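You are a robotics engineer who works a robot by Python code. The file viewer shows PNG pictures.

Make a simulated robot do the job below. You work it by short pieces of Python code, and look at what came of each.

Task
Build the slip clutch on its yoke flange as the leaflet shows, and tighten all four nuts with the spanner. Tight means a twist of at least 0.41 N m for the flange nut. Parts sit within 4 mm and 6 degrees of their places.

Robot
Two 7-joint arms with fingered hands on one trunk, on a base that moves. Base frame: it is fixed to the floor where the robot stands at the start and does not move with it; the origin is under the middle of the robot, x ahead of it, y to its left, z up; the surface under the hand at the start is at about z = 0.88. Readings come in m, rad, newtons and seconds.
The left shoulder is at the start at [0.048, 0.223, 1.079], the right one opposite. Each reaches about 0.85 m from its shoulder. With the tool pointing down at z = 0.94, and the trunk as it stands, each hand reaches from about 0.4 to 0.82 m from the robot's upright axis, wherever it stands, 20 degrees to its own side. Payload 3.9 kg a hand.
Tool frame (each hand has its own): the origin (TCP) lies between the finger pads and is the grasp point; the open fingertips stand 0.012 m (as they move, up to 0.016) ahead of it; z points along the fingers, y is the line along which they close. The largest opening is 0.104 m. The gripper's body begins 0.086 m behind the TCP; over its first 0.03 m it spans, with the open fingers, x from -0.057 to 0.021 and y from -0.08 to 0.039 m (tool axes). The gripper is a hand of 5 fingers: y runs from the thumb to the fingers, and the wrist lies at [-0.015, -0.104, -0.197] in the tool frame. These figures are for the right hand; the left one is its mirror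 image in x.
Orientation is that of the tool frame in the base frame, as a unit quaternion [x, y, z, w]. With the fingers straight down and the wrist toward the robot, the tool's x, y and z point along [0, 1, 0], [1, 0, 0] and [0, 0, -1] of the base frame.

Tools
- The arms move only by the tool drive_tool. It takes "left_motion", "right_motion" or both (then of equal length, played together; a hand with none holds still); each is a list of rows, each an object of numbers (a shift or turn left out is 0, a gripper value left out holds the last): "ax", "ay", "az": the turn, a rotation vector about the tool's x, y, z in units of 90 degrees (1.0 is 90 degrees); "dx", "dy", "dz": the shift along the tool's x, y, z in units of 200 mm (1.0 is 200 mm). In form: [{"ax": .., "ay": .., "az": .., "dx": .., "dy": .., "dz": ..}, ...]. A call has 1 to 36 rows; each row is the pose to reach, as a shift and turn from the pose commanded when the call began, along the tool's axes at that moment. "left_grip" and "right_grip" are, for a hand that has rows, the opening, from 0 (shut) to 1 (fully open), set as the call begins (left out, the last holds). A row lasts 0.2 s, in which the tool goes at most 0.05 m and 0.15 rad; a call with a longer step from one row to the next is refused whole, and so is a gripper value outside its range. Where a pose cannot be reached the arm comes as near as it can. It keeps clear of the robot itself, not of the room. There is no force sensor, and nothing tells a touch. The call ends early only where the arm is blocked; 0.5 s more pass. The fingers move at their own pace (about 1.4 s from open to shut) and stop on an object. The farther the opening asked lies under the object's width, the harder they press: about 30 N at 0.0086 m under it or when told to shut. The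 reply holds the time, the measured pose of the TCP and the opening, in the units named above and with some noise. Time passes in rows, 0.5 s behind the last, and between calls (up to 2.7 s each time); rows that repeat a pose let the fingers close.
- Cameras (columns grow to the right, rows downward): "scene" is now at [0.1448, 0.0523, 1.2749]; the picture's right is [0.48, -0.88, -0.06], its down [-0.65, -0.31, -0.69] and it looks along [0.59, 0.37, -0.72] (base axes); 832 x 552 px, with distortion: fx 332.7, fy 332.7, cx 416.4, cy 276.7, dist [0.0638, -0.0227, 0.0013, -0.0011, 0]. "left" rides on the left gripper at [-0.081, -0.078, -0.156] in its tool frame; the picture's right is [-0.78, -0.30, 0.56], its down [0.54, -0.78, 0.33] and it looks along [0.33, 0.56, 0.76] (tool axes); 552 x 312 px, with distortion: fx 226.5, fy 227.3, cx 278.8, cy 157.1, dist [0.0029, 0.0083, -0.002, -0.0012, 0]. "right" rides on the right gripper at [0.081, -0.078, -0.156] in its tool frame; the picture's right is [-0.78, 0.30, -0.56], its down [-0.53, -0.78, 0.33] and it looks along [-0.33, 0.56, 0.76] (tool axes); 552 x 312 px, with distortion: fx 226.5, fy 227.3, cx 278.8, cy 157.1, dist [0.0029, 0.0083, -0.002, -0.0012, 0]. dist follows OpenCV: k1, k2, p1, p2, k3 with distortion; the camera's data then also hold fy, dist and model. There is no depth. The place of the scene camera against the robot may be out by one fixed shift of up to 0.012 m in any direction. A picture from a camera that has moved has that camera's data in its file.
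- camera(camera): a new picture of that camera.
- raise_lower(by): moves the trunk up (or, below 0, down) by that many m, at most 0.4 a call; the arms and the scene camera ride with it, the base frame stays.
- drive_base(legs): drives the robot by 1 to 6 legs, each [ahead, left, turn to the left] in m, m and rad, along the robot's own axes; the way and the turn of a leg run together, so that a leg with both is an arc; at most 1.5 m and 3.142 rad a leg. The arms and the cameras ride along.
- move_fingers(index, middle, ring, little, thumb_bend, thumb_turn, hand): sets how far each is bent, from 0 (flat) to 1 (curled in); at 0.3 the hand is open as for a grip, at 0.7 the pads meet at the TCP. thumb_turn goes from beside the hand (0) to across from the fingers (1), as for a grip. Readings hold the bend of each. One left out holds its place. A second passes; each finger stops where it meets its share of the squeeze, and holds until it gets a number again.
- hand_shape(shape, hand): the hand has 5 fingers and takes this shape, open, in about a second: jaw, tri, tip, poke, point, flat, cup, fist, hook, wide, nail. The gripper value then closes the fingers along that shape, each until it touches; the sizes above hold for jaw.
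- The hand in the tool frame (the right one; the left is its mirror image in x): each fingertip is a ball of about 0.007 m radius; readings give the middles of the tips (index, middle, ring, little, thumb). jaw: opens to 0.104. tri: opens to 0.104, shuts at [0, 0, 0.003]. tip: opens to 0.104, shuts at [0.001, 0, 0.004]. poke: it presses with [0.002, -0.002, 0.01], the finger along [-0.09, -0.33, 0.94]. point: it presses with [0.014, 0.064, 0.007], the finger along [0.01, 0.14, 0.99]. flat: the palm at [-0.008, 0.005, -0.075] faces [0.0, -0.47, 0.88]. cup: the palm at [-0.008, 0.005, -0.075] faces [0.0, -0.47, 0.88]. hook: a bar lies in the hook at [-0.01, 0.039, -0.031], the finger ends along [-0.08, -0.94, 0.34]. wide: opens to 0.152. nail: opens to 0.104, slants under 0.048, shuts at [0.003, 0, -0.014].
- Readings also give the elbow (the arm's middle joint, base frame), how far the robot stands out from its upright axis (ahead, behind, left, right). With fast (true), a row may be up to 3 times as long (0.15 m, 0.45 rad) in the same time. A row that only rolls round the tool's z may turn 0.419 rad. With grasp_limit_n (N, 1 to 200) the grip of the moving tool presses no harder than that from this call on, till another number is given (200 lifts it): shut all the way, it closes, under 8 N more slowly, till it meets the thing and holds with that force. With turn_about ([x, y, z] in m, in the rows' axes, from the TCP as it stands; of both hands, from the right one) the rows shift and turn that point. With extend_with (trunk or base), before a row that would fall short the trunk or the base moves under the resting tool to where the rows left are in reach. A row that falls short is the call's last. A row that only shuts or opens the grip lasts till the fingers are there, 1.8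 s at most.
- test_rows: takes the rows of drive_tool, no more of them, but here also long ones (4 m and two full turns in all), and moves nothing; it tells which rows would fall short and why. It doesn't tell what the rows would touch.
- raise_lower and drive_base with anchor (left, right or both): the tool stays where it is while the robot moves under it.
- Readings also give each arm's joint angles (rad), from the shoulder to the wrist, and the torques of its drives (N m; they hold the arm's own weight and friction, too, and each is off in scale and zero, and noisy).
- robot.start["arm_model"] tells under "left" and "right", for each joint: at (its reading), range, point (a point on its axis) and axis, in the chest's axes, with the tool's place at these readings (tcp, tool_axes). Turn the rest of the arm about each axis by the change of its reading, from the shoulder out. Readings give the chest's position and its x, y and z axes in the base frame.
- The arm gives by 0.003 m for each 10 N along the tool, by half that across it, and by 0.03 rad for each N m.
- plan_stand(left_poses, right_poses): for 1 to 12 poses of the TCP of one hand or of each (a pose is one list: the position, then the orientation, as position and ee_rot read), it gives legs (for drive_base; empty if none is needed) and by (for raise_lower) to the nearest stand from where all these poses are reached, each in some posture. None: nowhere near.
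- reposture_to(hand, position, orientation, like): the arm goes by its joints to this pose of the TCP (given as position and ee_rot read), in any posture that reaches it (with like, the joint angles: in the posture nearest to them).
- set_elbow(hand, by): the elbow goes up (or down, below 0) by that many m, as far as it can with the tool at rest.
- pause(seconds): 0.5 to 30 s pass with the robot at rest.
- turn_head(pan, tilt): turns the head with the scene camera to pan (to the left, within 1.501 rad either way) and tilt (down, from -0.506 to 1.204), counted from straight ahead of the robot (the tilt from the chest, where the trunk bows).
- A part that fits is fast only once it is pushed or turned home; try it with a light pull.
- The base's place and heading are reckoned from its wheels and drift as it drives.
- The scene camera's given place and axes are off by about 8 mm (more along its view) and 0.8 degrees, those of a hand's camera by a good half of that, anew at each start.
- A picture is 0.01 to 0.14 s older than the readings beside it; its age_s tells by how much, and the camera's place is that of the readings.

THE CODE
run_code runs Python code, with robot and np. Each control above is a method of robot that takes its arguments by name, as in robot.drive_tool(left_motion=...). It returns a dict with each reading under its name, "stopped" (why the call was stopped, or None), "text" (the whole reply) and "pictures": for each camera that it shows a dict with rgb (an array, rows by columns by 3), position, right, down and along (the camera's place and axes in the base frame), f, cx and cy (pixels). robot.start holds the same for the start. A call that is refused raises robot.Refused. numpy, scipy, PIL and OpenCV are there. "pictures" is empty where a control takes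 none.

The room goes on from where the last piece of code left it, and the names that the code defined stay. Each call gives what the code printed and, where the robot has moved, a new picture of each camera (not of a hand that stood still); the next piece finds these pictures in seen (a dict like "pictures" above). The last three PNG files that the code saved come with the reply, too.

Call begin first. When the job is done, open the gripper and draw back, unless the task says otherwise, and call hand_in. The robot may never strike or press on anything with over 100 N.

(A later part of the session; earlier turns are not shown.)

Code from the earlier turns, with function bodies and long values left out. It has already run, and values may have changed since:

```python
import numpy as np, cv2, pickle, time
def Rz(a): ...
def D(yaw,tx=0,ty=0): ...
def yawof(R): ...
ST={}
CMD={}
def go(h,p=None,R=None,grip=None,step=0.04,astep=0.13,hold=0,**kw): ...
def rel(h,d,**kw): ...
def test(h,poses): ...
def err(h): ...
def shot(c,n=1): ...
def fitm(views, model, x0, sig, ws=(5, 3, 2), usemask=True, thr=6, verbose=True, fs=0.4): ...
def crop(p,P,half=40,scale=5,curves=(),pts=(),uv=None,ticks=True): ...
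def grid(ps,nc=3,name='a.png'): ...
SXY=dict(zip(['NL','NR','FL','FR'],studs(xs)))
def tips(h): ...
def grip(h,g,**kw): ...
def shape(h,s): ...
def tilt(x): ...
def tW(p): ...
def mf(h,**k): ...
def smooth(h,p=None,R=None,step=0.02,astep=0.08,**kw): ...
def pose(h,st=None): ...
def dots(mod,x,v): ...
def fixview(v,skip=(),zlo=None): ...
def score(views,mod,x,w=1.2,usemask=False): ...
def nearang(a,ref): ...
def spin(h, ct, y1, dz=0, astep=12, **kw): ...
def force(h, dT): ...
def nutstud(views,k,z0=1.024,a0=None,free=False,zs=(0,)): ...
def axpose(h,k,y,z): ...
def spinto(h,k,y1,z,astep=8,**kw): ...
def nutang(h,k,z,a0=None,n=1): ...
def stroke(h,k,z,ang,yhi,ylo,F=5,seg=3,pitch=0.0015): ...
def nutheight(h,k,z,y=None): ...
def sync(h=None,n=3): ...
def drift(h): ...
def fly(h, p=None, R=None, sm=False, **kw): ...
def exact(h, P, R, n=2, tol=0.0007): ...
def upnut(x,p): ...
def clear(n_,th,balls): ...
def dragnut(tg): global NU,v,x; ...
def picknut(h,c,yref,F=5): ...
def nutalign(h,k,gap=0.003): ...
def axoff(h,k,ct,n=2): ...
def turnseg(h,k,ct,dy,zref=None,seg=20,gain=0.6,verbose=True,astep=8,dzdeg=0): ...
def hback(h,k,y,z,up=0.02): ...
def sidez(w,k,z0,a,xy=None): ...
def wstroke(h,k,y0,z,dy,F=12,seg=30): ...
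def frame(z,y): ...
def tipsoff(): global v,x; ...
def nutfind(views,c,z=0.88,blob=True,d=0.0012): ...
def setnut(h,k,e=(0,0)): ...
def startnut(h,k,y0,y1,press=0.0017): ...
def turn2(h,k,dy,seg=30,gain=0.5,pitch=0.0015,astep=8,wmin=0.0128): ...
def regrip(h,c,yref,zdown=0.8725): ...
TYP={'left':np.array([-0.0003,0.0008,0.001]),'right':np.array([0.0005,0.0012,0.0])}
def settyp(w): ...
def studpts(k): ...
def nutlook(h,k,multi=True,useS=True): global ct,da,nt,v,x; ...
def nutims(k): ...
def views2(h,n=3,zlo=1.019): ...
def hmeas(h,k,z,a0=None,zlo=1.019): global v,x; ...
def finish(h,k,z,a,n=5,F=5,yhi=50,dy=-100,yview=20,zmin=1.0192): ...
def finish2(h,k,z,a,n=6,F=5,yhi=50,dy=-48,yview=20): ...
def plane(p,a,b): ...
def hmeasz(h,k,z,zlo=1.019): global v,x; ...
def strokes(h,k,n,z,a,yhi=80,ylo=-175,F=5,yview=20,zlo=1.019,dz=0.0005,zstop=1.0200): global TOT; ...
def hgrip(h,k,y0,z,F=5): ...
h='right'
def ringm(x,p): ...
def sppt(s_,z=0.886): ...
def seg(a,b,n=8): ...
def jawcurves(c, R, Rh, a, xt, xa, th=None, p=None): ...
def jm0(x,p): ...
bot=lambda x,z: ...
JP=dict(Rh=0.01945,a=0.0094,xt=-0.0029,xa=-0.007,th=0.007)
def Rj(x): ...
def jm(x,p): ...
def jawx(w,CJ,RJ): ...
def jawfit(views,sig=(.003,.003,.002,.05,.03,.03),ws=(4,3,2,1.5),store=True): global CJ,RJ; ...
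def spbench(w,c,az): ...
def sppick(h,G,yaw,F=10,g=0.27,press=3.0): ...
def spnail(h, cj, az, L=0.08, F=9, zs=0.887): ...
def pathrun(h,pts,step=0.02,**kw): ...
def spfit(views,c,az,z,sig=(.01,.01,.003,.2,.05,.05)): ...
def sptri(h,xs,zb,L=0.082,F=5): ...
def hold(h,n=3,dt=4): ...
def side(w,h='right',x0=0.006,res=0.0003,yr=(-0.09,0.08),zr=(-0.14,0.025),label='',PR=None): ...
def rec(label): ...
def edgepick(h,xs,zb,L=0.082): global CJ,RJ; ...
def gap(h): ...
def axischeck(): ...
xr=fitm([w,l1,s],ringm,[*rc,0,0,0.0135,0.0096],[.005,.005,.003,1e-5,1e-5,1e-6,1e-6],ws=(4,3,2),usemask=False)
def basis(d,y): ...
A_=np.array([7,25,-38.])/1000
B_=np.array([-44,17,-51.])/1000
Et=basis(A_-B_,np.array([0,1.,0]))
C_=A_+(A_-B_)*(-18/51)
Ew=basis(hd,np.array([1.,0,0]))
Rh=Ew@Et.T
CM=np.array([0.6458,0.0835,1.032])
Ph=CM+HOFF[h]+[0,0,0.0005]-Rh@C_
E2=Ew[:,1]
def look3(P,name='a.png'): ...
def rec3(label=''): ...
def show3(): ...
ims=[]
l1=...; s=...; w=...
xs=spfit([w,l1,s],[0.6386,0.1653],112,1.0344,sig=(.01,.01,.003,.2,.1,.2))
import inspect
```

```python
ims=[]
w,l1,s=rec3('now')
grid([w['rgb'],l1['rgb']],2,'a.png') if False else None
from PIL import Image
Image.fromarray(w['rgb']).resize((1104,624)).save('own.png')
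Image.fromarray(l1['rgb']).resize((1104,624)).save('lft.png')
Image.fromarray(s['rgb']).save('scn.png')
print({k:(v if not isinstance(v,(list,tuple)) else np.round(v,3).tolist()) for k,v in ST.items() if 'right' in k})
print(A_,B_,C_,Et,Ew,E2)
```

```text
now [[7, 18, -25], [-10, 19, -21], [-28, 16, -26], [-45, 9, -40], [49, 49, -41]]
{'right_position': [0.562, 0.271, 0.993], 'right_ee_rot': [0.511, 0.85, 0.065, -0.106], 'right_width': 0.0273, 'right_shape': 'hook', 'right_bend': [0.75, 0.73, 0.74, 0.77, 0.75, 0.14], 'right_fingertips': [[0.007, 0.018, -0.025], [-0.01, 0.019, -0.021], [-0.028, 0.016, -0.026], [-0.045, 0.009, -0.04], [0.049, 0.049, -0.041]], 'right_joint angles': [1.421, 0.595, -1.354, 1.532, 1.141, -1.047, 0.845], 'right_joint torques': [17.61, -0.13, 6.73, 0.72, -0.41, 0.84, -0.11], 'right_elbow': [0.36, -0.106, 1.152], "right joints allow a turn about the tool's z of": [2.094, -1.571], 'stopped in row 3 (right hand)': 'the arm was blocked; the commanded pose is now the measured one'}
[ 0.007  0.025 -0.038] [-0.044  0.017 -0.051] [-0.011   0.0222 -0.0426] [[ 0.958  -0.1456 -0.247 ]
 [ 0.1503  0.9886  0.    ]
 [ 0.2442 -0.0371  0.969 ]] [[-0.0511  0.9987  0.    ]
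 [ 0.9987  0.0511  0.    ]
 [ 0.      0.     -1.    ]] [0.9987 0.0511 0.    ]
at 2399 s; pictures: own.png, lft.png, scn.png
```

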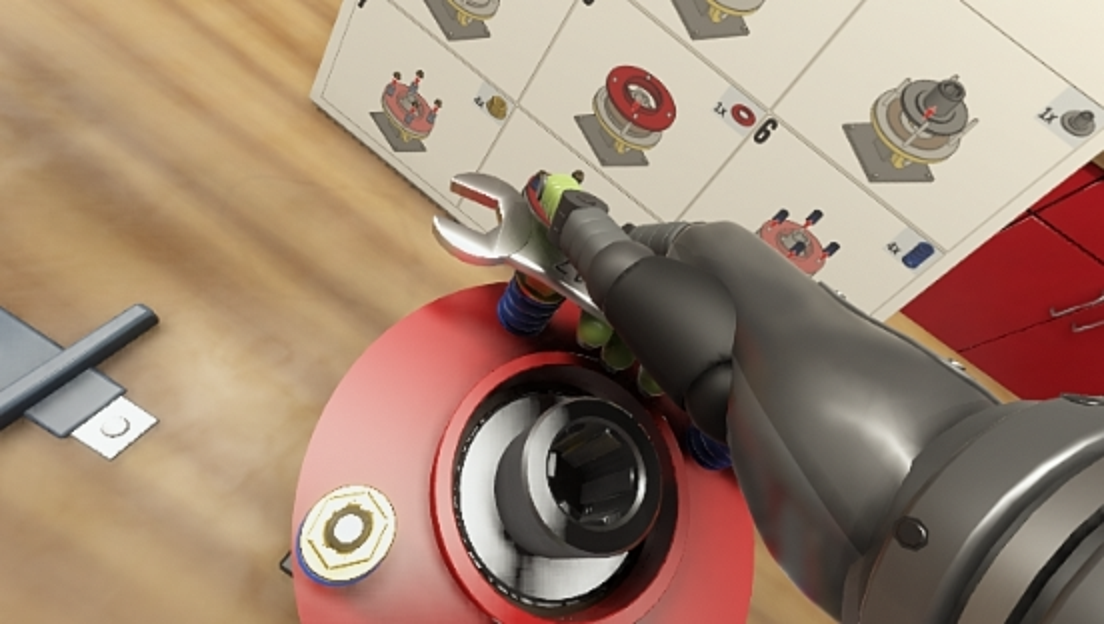

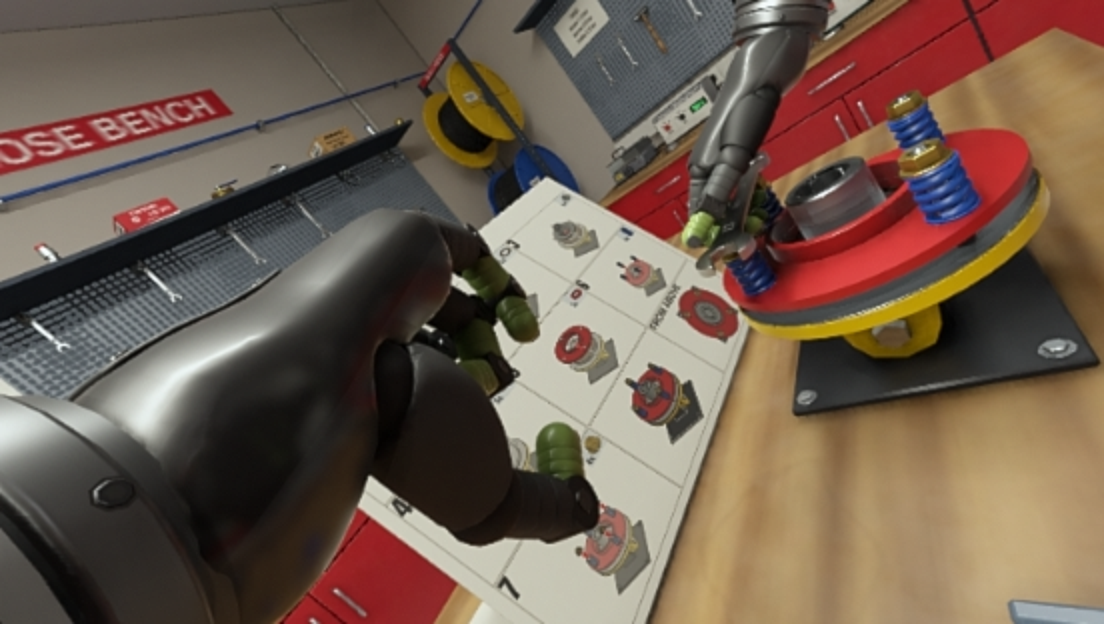

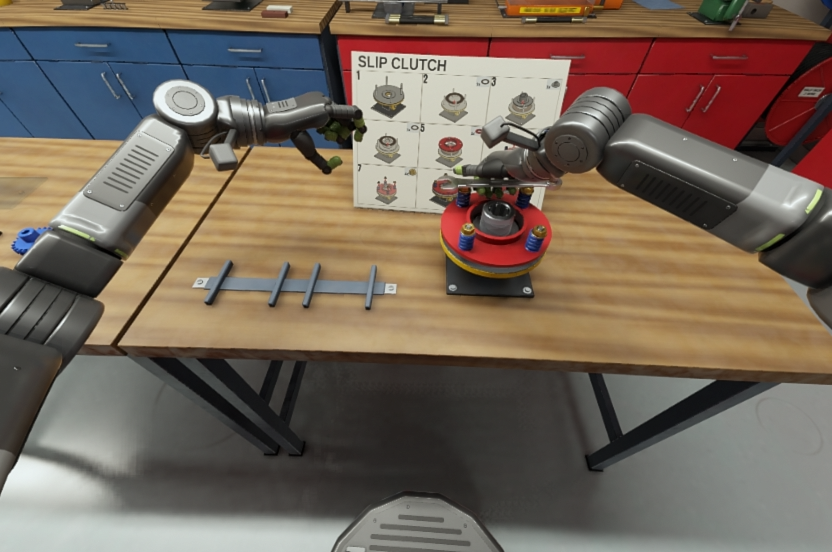

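```python
A_=np.array([7,26,-43.5])/1e3; B_=np.array([-44,17,-52])/1e3
e1=(A_-B_)/np.linalg.norm(A_-B_); e3=np.cross(e1,[0,1,0]); e3/=np.linalg.norm(e3); e2=np.cross(e3,e1); Et=np.c_[e1,e2,e3]
C_=A_+(B_-A_)*18/51
Rh=Ew@Et.T; Ph=CM-Rh@C_
print(Ph,Rh,pose(h)[0])
ims=[]
smooth(h,Ph,Rh,step=0.002,astep=0.03); print(err(h)); rec3('posed')
grip(h,0.55,hold=3,grasp_limit_n=20); rec3('0.55')
grip(h,0.42,hold=3,grasp_limit_n=20); rec3('0.42'); print(err(h))
show3()
```

```text
[0.6194 0.0965 0.9879] [[-0.2186  0.9751 -0.0364]
 [ 0.9619  0.2217  0.1603]
 [ 0.1644  0.     -0.9864]] [0.6205 0.1007 0.9931]
(array([0.7128, 0.704 , 1.2589]), array([ 0.0034, -0.1858,  0.0159]))
posed [[7, 17, -27], [-10, 19, -21], [-28, 16, -26], [-45, 9, -40], [49, 49, -42]]
0.55 [[6, 12, -32], [-10, 14, -26], [-27, 10, -31], [-45, 6, -41], [49, 49, -42]]
0.42 [[7, 9, -36], [-10, 9, -34], [-26, 5, -36], [-44, 3, -44], [49, 49, -42]]
(array([0.3968, 0.692 , 0.9589]), array([0.0915, 0.054 , 0.0337]))
at 2403 s; pictures: scene, right, a.png
```

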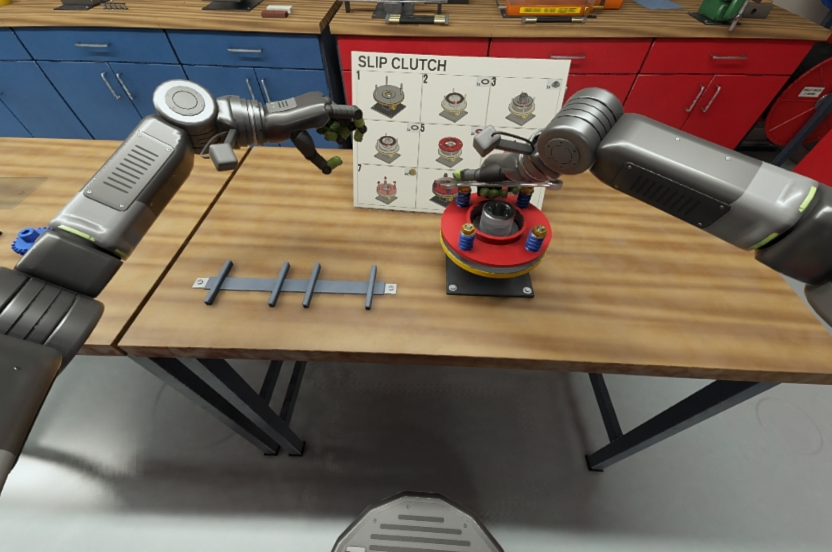

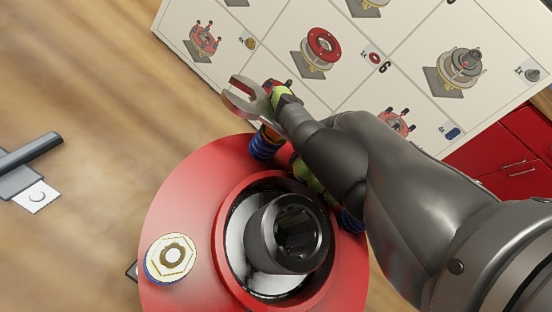

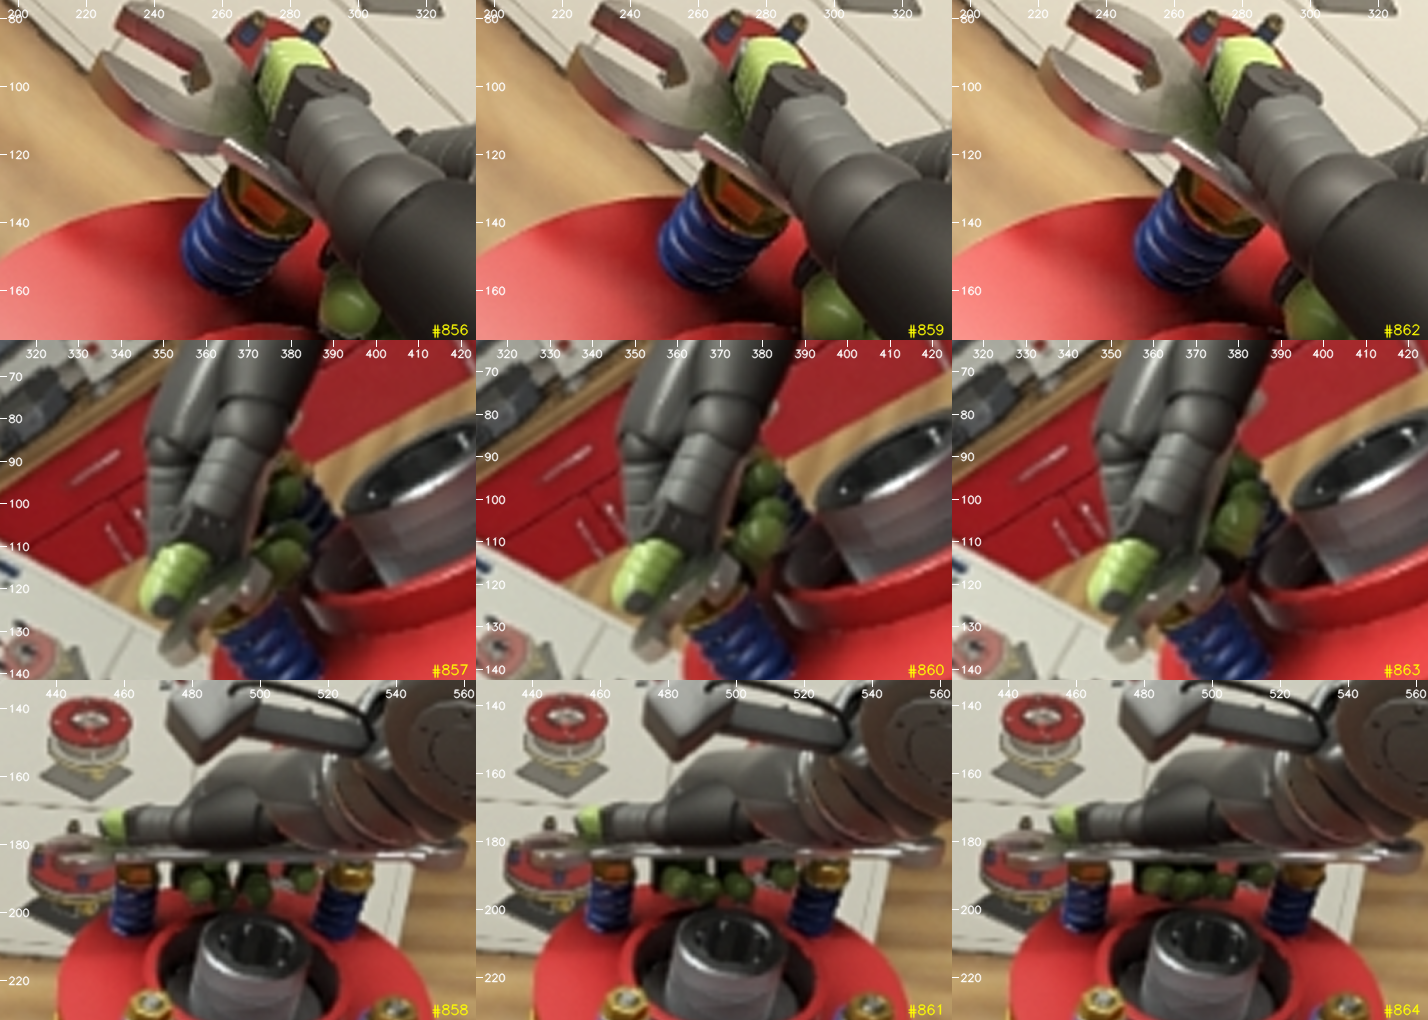

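```python
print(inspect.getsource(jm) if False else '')
def spv(views,x0,sig=(.004,.004,.003,.08,.25,.06)):
    best=None
    for t in (-0.4,-0.2,0,0.2,0.4):
        x=np.array(x0,float); x[4]+=t
        x=fitm(views,jm,x,sig,ws=(4,3,2,1.5),usemask=False,verbose=False); sc=score(views,jm,x)
        print(t,x.round(4),'%.0f'%sc)
        if best is None or sc>best[0]: best=(sc,x)
    return best[1]
w=shot(h,2); l1=shot('left',2); s=shot('scene',2)
print(Rj([0,0,0,1.12,0.3,0]).round(2),Rj([0,0,0,1.12,0,0.3]).round(2))
x=spv([w,l1],xs,sig=(.004,.004,.003,.08,.25,.25))
cur=jm(x)
grid([crop(w,x[:3],(40,30),8,curves=cur),crop(l1,x[:3],(40,30),8,curves=cur),crop(w,x[:3],(40,30),8),crop(l1,x[:3],(40,30),8)],2)
```

```text
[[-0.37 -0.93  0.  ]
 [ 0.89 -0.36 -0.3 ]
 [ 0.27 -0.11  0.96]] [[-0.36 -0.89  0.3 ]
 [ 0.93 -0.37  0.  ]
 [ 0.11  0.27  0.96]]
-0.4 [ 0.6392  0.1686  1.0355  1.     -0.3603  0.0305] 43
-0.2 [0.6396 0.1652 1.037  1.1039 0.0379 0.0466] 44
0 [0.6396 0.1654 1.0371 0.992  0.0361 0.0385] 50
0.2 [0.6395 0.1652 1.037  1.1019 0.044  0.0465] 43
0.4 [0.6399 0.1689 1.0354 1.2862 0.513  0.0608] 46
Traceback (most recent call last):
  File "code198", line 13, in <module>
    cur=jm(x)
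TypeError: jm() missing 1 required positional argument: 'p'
at 2403 s; pictures: none, as the robot has not moved
```

```python
def spv(views,x0,sig=(.004,.004,.003,.08,.06,.25),ts=(-0.4,-0.2,0,0.2,0.4),k=5):
    best=None
    for t in ts:
        x=np.array(x0,float); x[k]+=t
        x=fitm(views,jm,x,sig,ws=(4,3,2,1.5),usemask=False,verbose=False); sc=score(views,jm,x)
        print(t,x.round(4),'%.0f'%sc)
        if best is None or sc>best[0]: best=(sc,x)
    return best[1]
def cv(x,v): return [c[0] for c in jm(x,v)]
x=spv([w,l1],xs)
grid([crop(w,x[:3],(40,30),8,curves=cv(x,w)),crop(l1,x[:3],(40,30),8,curves=cv(x,l1)),crop(w,x[:3],(40,30),8),crop(l1,x[:3],(40,30),8)],2)
```

```text
-0.4 [ 0.6381  0.1654  1.0368  0.9601 -0.0631 -0.301 ] 42
-0.2 [0.6396 0.1655 1.0371 1.0122 0.0344 0.0376] 50
0 [0.6396 0.1654 1.0371 0.986  0.0351 0.0375] 51
0.2 [ 0.6432  0.1661  1.0367  1.0852 -0.0086  0.2018] 71
0.4 [0.6376 0.1676 1.0381 0.7584 0.0494 0.4066] 38
at 2403 s; pictures: a.png
```

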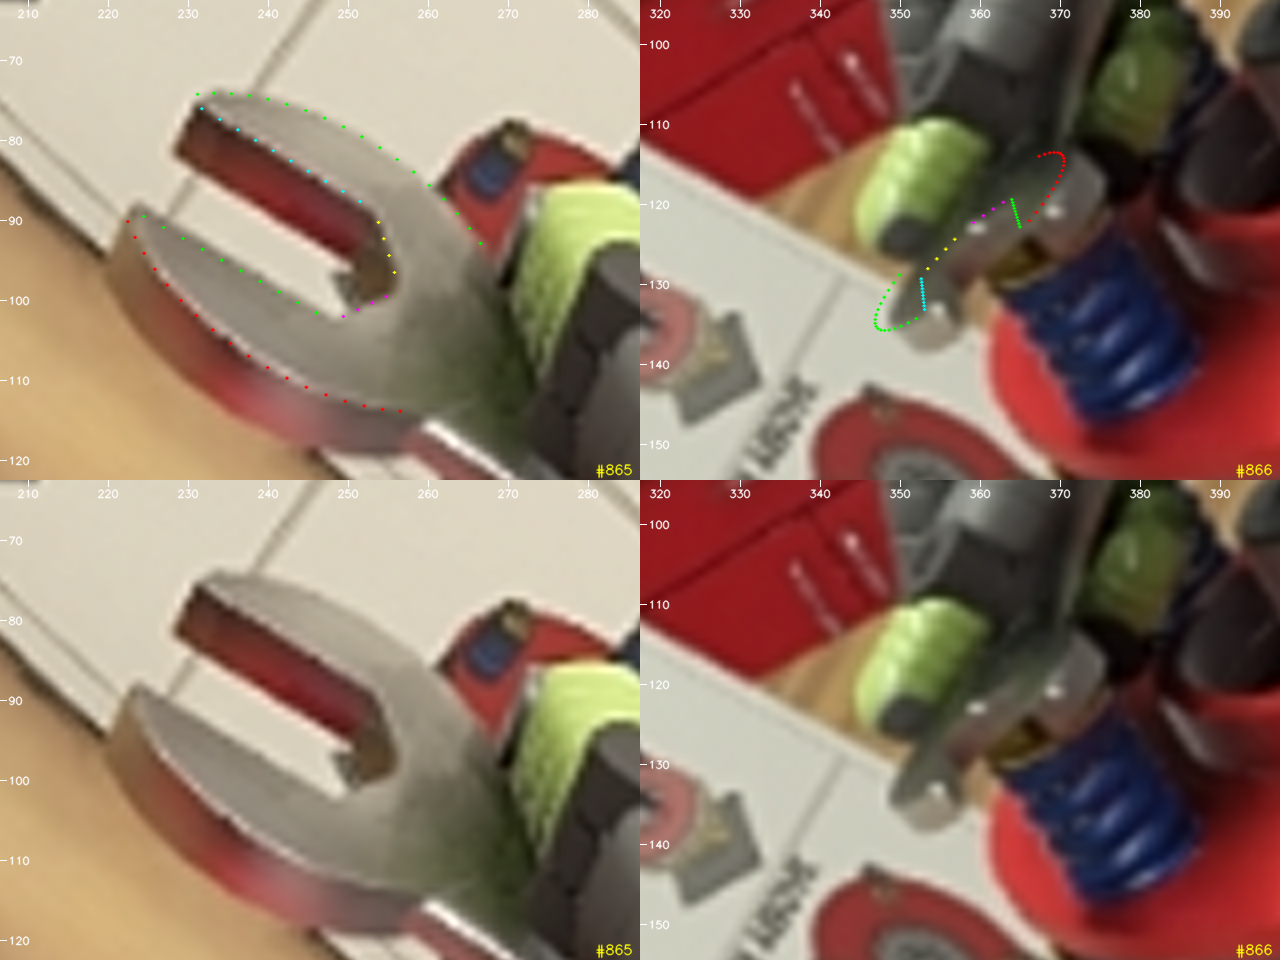

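```python
xs=x.copy()
ims=[]
for g in (0.3,0.2,0.08):
    grip(h,g,hold=3,grasp_limit_n=20); w,l1,s=rec3(str(g)); print(ST['right_bend'],ST['right_width'])
    x=spv([w,l1],xs,ts=(-0.15,0,0.15,0.3))
print(err(h)); show3()
```

```text
0.3 [[6, 6, -41], [-10, 7, -40], [-27, 3, -41], [-44, 3, -47], [41, 53, -44]]
[0.87, 0.87, 0.85, 0.83, 0.81, 0.13] 0.0133
-0.15 [ 0.6425  0.1655  1.0391  1.0091 -0.0943 -0.1675] 42
0 [ 0.6414  0.1625  1.0377  1.1165 -0.0097  0.2483] 40
0.15 [ 0.6409  0.1644  1.0396  1.1781 -0.015   0.4024] 39
0.3 [ 0.6418  0.1675  1.0371  1.0087 -0.1285  0.5359] 39
0.2 [[7, 4, -45], [-10, 4, -46], [-28, 1, -46], [-44, 2, -49], [39, 52, -44]]
[0.89, 0.9, 0.88, 0.84, 0.81, 0.13] 0.01
-0.15 [ 0.6398  0.1636  1.0401  1.0592 -0.0249 -0.1915] 55
0 [ 0.6385  0.17    1.042   1.0875 -0.038   0.2774] 35
0.15 [ 0.6394  0.167   1.0401  0.9477 -0.0625  0.2548] 28
0.3 [ 0.6407  0.1689  1.0363  1.0979 -0.1626  0.563 ] 37
0.08 [[7, 3, -50], [-10, 3, -52], [-27, 0, -52], [-43, 2, -51], [39, 52, -44]]
[0.93, 0.95, 0.91, 0.86, 0.82, 0.13] 0.0057
-0.15 [ 0.6472  0.1661  1.0376  1.2355 -0.0027 -0.0722] 39
0 [ 0.6443  0.1647  1.0367  1.0714 -0.0772  0.1444] 34
0.15 [ 0.6434  0.169   1.036   1.2258 -0.1221  0.3307] 34
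0.3 [0.6425 0.1693 1.037  1.1452 0.1431 0.432 ] 34
(array([-0.4432,  0.312 ,  0.2589]), array([ 0.1697, -0.0292,  0.0255]))
at 2408 s; pictures: scene, right, a.png
```

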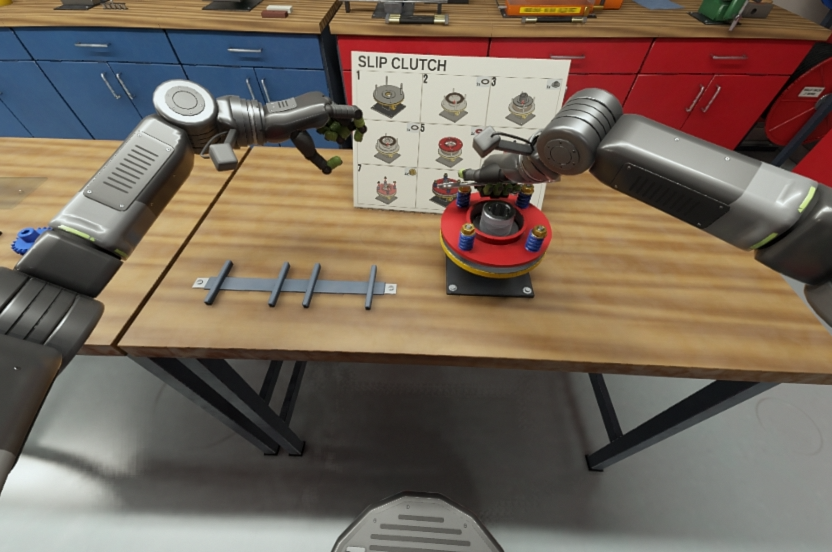

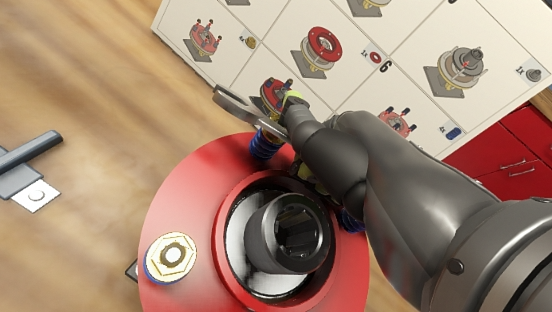

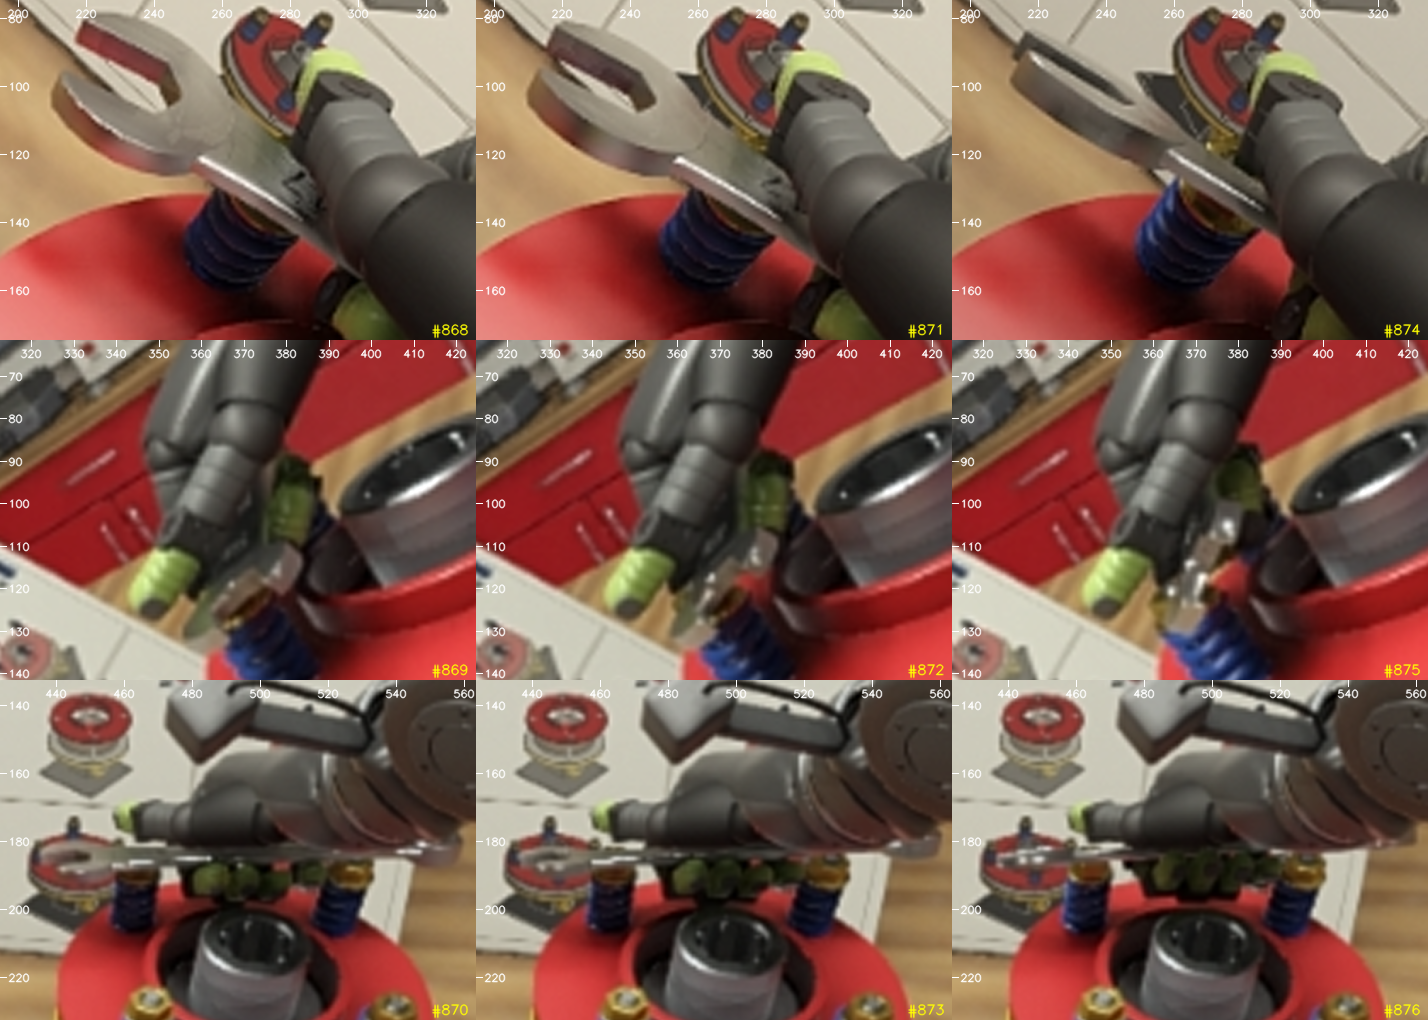

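```python
ims=[]
grip(h,0.38,hold=3,grasp_limit_n=20); w,l1,s=rec3('0.38')
mf('left',index=0.3,middle=0.3,ring=0.3,little=0.3)
TM={}
for tt in (0,0.25,0.5,0.75,1.0):
    for tb in ((0.5,0.7,0.85,1.0) if tt in(0,0.5,1.0) else (1.0,0.85,0.7,0.5)):
        mf('left',thumb_bend=tb,thumb_turn=tt); T=tips('left')[4]*[-1,1,1]; TM[(tt,tb)]=T; print(tt,tb,(T*1000).round(0),ST['left_bend'][4:])
show3()
```

```text
0.38 [[6, 8, -38], [-9, 9, -34], [-27, 5, -39], [-44, 2, -49], [50, 48, -42]]
0 0.5 [  8. -19.  -8.] [0.5, 1.0]
0 0.7 [ 16. -15.  -3.] [0.55, 0.92]
0 0.85 [20.  0. -4.] [0.8, 0.91]
0 1.0 [ 21.  27. -22.] [0.98, 0.61]
0.25 1.0 [ 36.  32. -30.] [1.0, 0.28]
0.25 0.85 [ 50.  27. -32.] [1.0, 0.14]
0.25 0.7 [ 60.  23. -32.] [0.98, 0.17]
0.25 0.5 [ 71.  16. -36.] [0.85, 0.24]
0.5 0.5 [ 75.   4. -32.] [0.73, 0.27]
0.5 0.7 [ 76.   1. -31.] [0.73, 0.28]
0.5 0.85 [ 68.  13. -28.] [0.86, 0.28]
0.5 1.0 [ 59.  26. -31.] [1.0, 0.27]
0.75 1.0 [ 60.  26. -31.] [1.0, 0.27]
0.75 0.85 [ 66.  17. -30.] [0.91, 0.27]
0.75 0.7 [ 72.   8. -30.] [0.81, 0.28]
0.75 0.5 [ 78.  -4. -31.] [0.38, 0.29]
1.0 0.5 [ 81. -15. -31.] [0.37, 0.29]
1.0 0.7 [ 74.  -1. -27.] [0.72, 0.29]
1.0 0.85 [ 68.  11. -26.] [0.86, 0.29]
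1.0 1.0 [ 56.  26. -30.] [1.0, 0.28]
at 2437 s; pictures: scene, right, left, a.png
```

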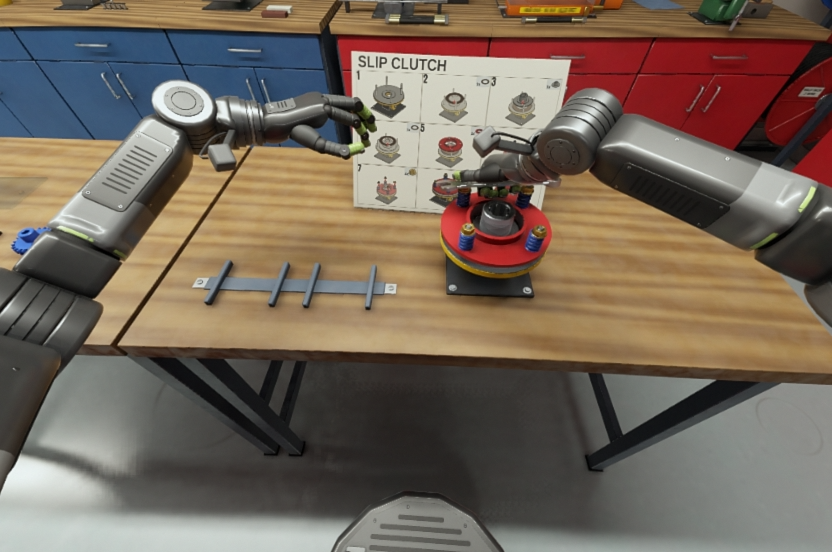

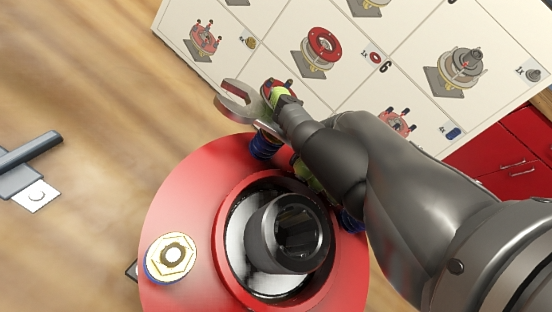

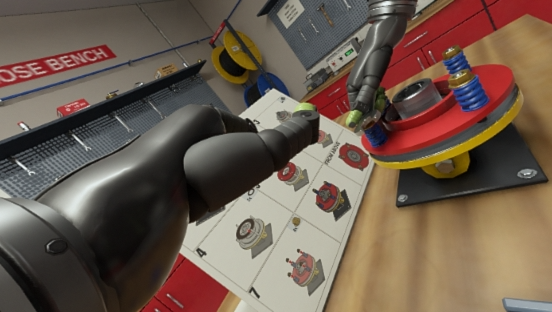

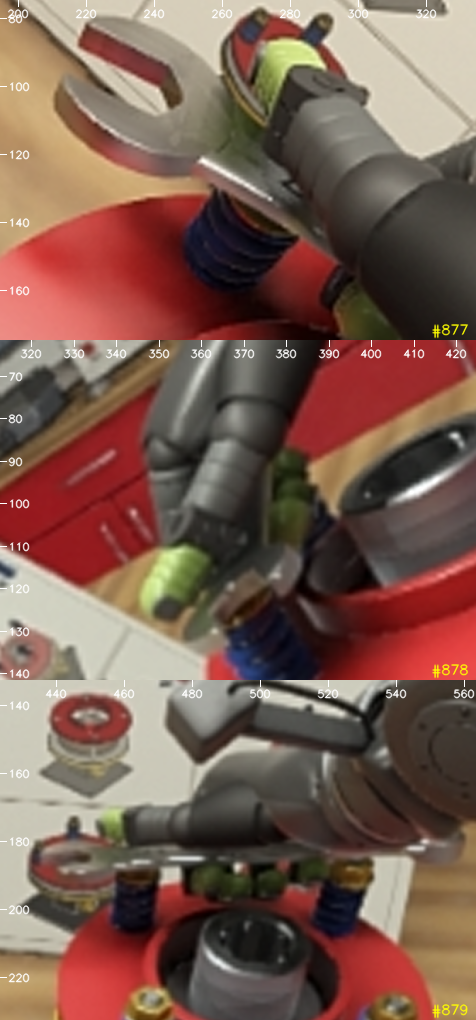

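```python
shape('left','nail')
ims=[]
grip(h,0.34,hold=2,grasp_limit_n=20); rec3('0.34')
p,R=CMD[h]
smooth(h,p+[0,0,0.006],R,step=0.002); rec3('up6')
smooth(h,p+[0,0,0.02],R,step=0.003); w,l1,s=rec3('up20')
show3()
x0=xs.copy(); x0[:3]+=[-0.004,0.002,0.015]; x0[5]=0.1
x=spv([w,l1],x0,sig=(.006,.006,.006,.1,.1,.2),ts=(-0.1,0,0.1,0.2))
```

```text
0.34 [[7, 8, -41], [-9, 8, -36], [-26, 5, -41], [-44, 0, -52], [50, 48, -42]]
up6 [[7, 8, -39], [-9, 8, -36], [-26, 5, -41], [-45, 1, -51], [50, 48, -42]]
up20 [[7, 7, -40], [-9, 8, -36], [-26, 5, -41], [-44, 1, -52], [50, 48, -42]]
-0.1 [ 0.6422  0.1654  1.0508  1.1662 -0.0114 -0.0113] 34
0 [ 0.64    0.1716  1.0503  1.1722 -0.0112  0.1493] 50
0.1 [ 0.6398  0.1664  1.051   0.8284 -0.201   0.1944] 47
0.2 [ 0.6409  0.1642  1.0502  0.9575 -0.0369  0.3945] 38
at 2448 s; pictures: scene, right, left, a.png
```

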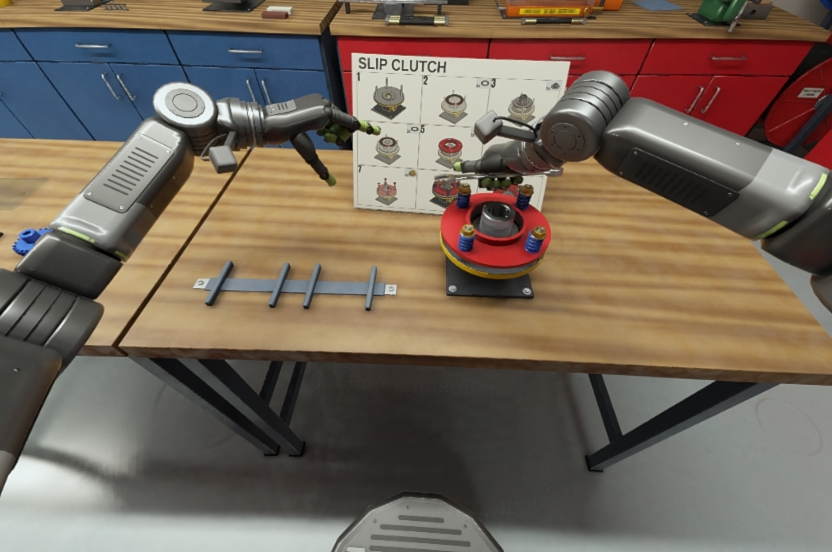

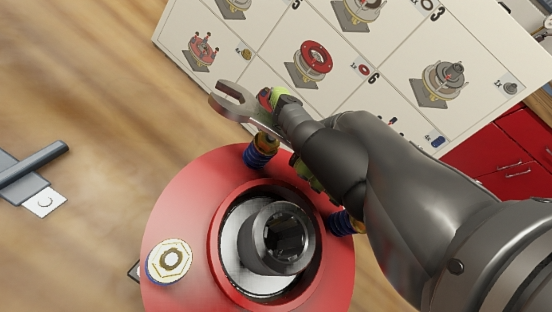

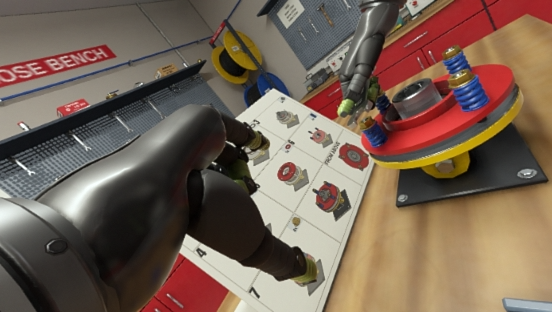

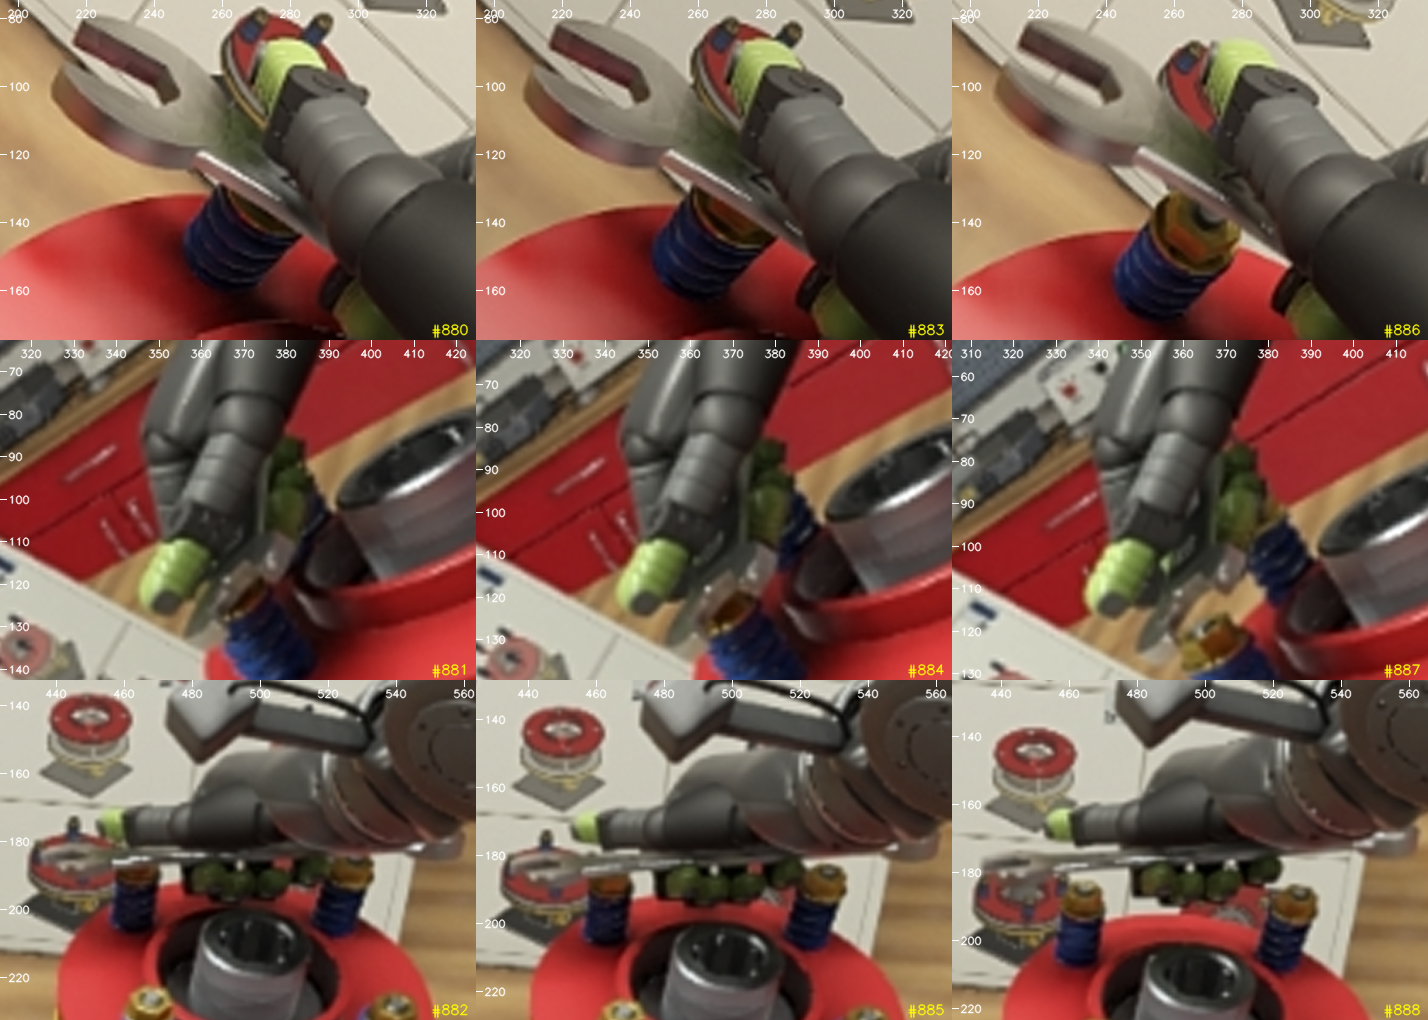

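```python
CJ=w['tR'].T@(np.array([0.640,0.1716,1.0503])-w['tp']); RJ=w['tR'].T@Rj([0,0,0,1.14,-0.06,0.17])
print(CJ,RJ.round(3))
def jp(c,az,t=(0,0)):
    R=tilt(t)@Rz(az)@RJ.T; return np.array(c,float)-R@CJ,R
def jstage(k,az,d,z):
    a=np.radians(az); return jp([SXY[k][0]-d*np.cos(a),SXY[k][1]-d*np.sin(a),z],az)
print(SXY)
p,R=CMD[h]
smooth(h,p+[0,0,0.025],R,step=0.008)
P1,R1=jstage('NR',118,0.035,1.075); print(P1,R1.round(3),yawof(R1))
print(test(h,P1,R1) if False else '')
smooth(h,P1,R1,step=0.012,astep=0.04); print(err(h))
grip('left',0.3)
smooth('left',[0.55,0.235,1.075],D(-65,-40),step=0.03); print(err('left'))
w=shot(h,2); l1=shot('left',2); s=shot('scene',2)
x0=jawx(w,CJ,RJ)
grid([crop(v,x0[:3],(60,45),5,curves=cv(x0,v)) for v in (w,l1,s)],3)
```

```text
[ 0.0735  0.0367 -0.0299] [[ 0.97  -0.159  0.185]
 [-0.192 -0.965  0.179]
 [ 0.15  -0.209 -0.966]]
{'NL': array([0.5353, 0.1336]), 'NR': array([0.5363, 0.0229]), 'FL': array([0.6459, 0.1347]), 'FR': array([0.647, 0.024])}
[ 0.5448 -0.0799  1.026 ] [[-0.315  0.942  0.115]
 [ 0.931  0.283  0.23 ]
 [ 0.185  0.179 -0.966]] 16.72228467606356

(array([ 0.6717, -0.1407,  1.1433]), array([0.038 , 0.4528, 0.1706]))
(array([-1.2967, -0.3112, -0.6   ]), array([ 0.0194,  0.1606, -0.0847]))
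at 2463 s; pictures: scene, right, left, a.png
```

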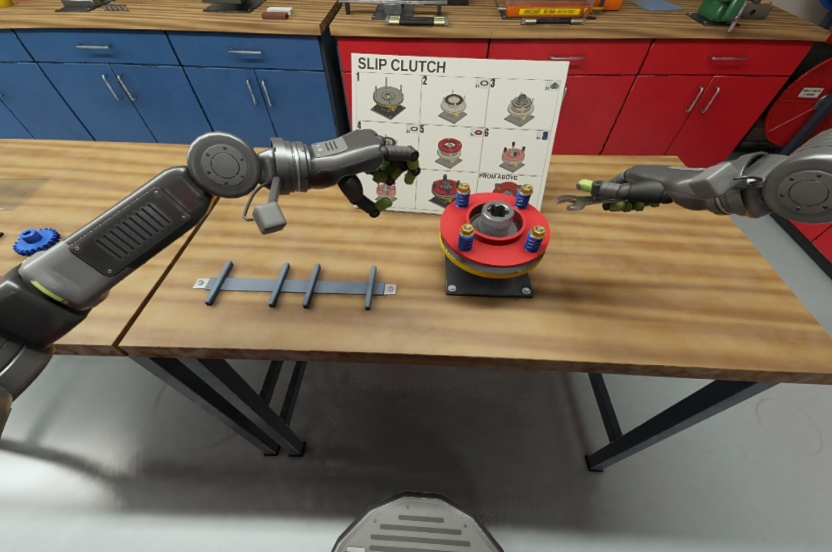

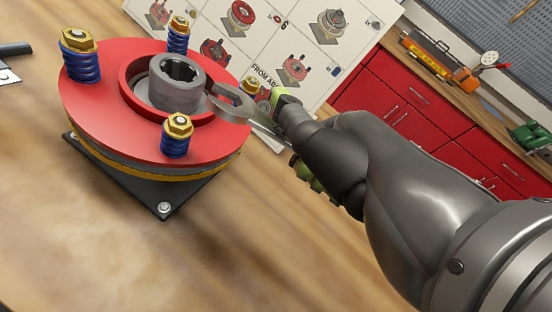

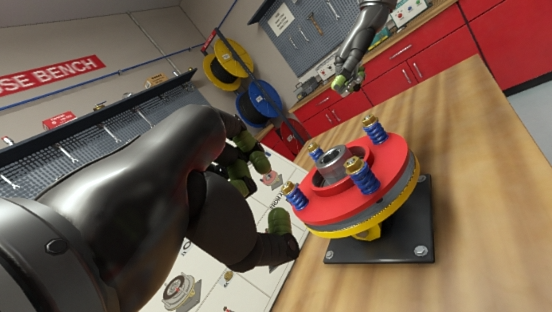

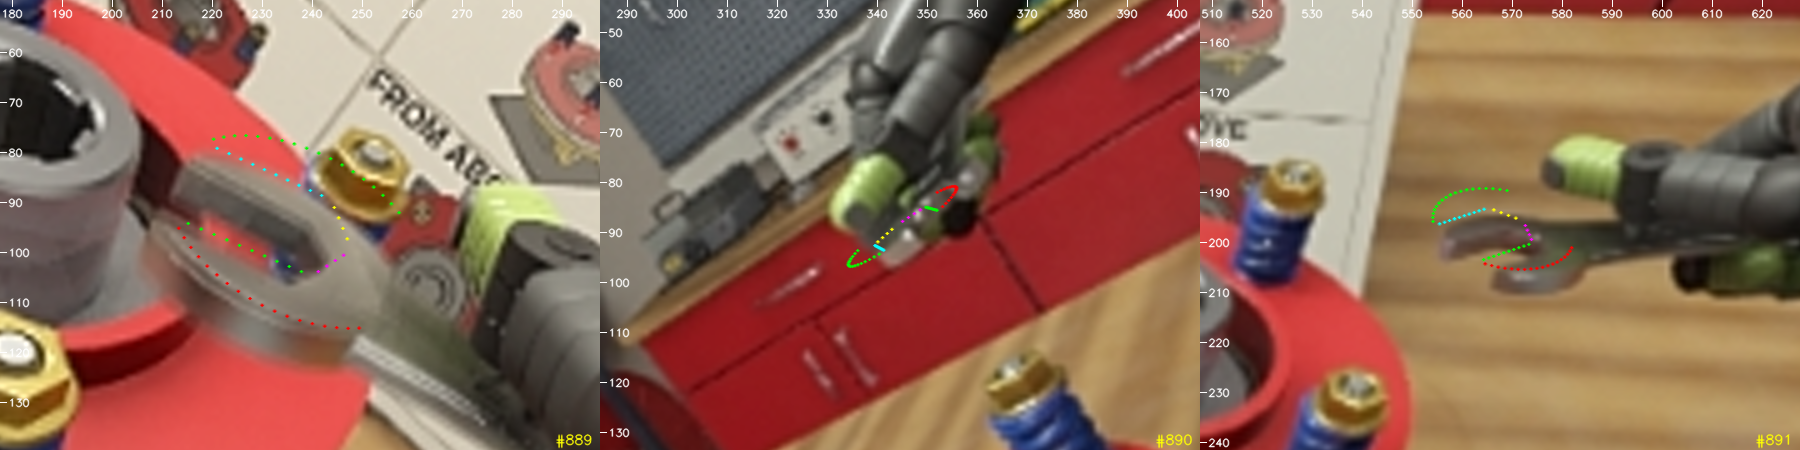

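```python
print(JP)
def jsearch(views,x0,n=24,sp=(.003,.003,.003,.06,.05,.15),sig=(.004,.004,.004,.08,.08,.2),seed=0,top=3):
    rg=np.random.default_rng(seed); res=[]
    for i in range(n):
        x=np.array(x0,float)+(rg.normal(size=6)*sp if i else 0)
        x=fitm(views,jm,x,sig,ws=(4,3,2,1.5),usemask=False,verbose=False); res.append((score(views,jm,x),x))
    res.sort(key=lambda r:-r[0])
    for r in res[:top]: print('%.0f'%r[0],r[1].round(4))
    return res[0][1]
import time; t0=time.time()
x1=x0.copy(); x1[:3]+=[-0.001,-0.001,-0.003]; x1[5]+=0.1
x=jsearch([w,l1,s],x1,n=40); print(time.time()-t0)
grid([crop(v,x[:3],(40,30),7,curves=cv(x,v)) for v in (w,l1,s)]+[crop(v,x[:3],(40,30),7) for v in (w,l1,s)],3)
```

```text
{'Rh': 0.01945, 'a': 0.0094, 'xt': -0.0029, 'xa': -0.007, 'th': 0.007}
86 [ 0.5547 -0.0056  1.0699  1.1871  0.0702  0.21  ]
86 [ 0.5545 -0.0053  1.0704  1.2606 -0.0043  0.202 ]
84 [ 0.5555 -0.0053  1.0694  1.2865  0.0567  0.2142]
195.70421767234802
at 2463 s; pictures: a.png
```

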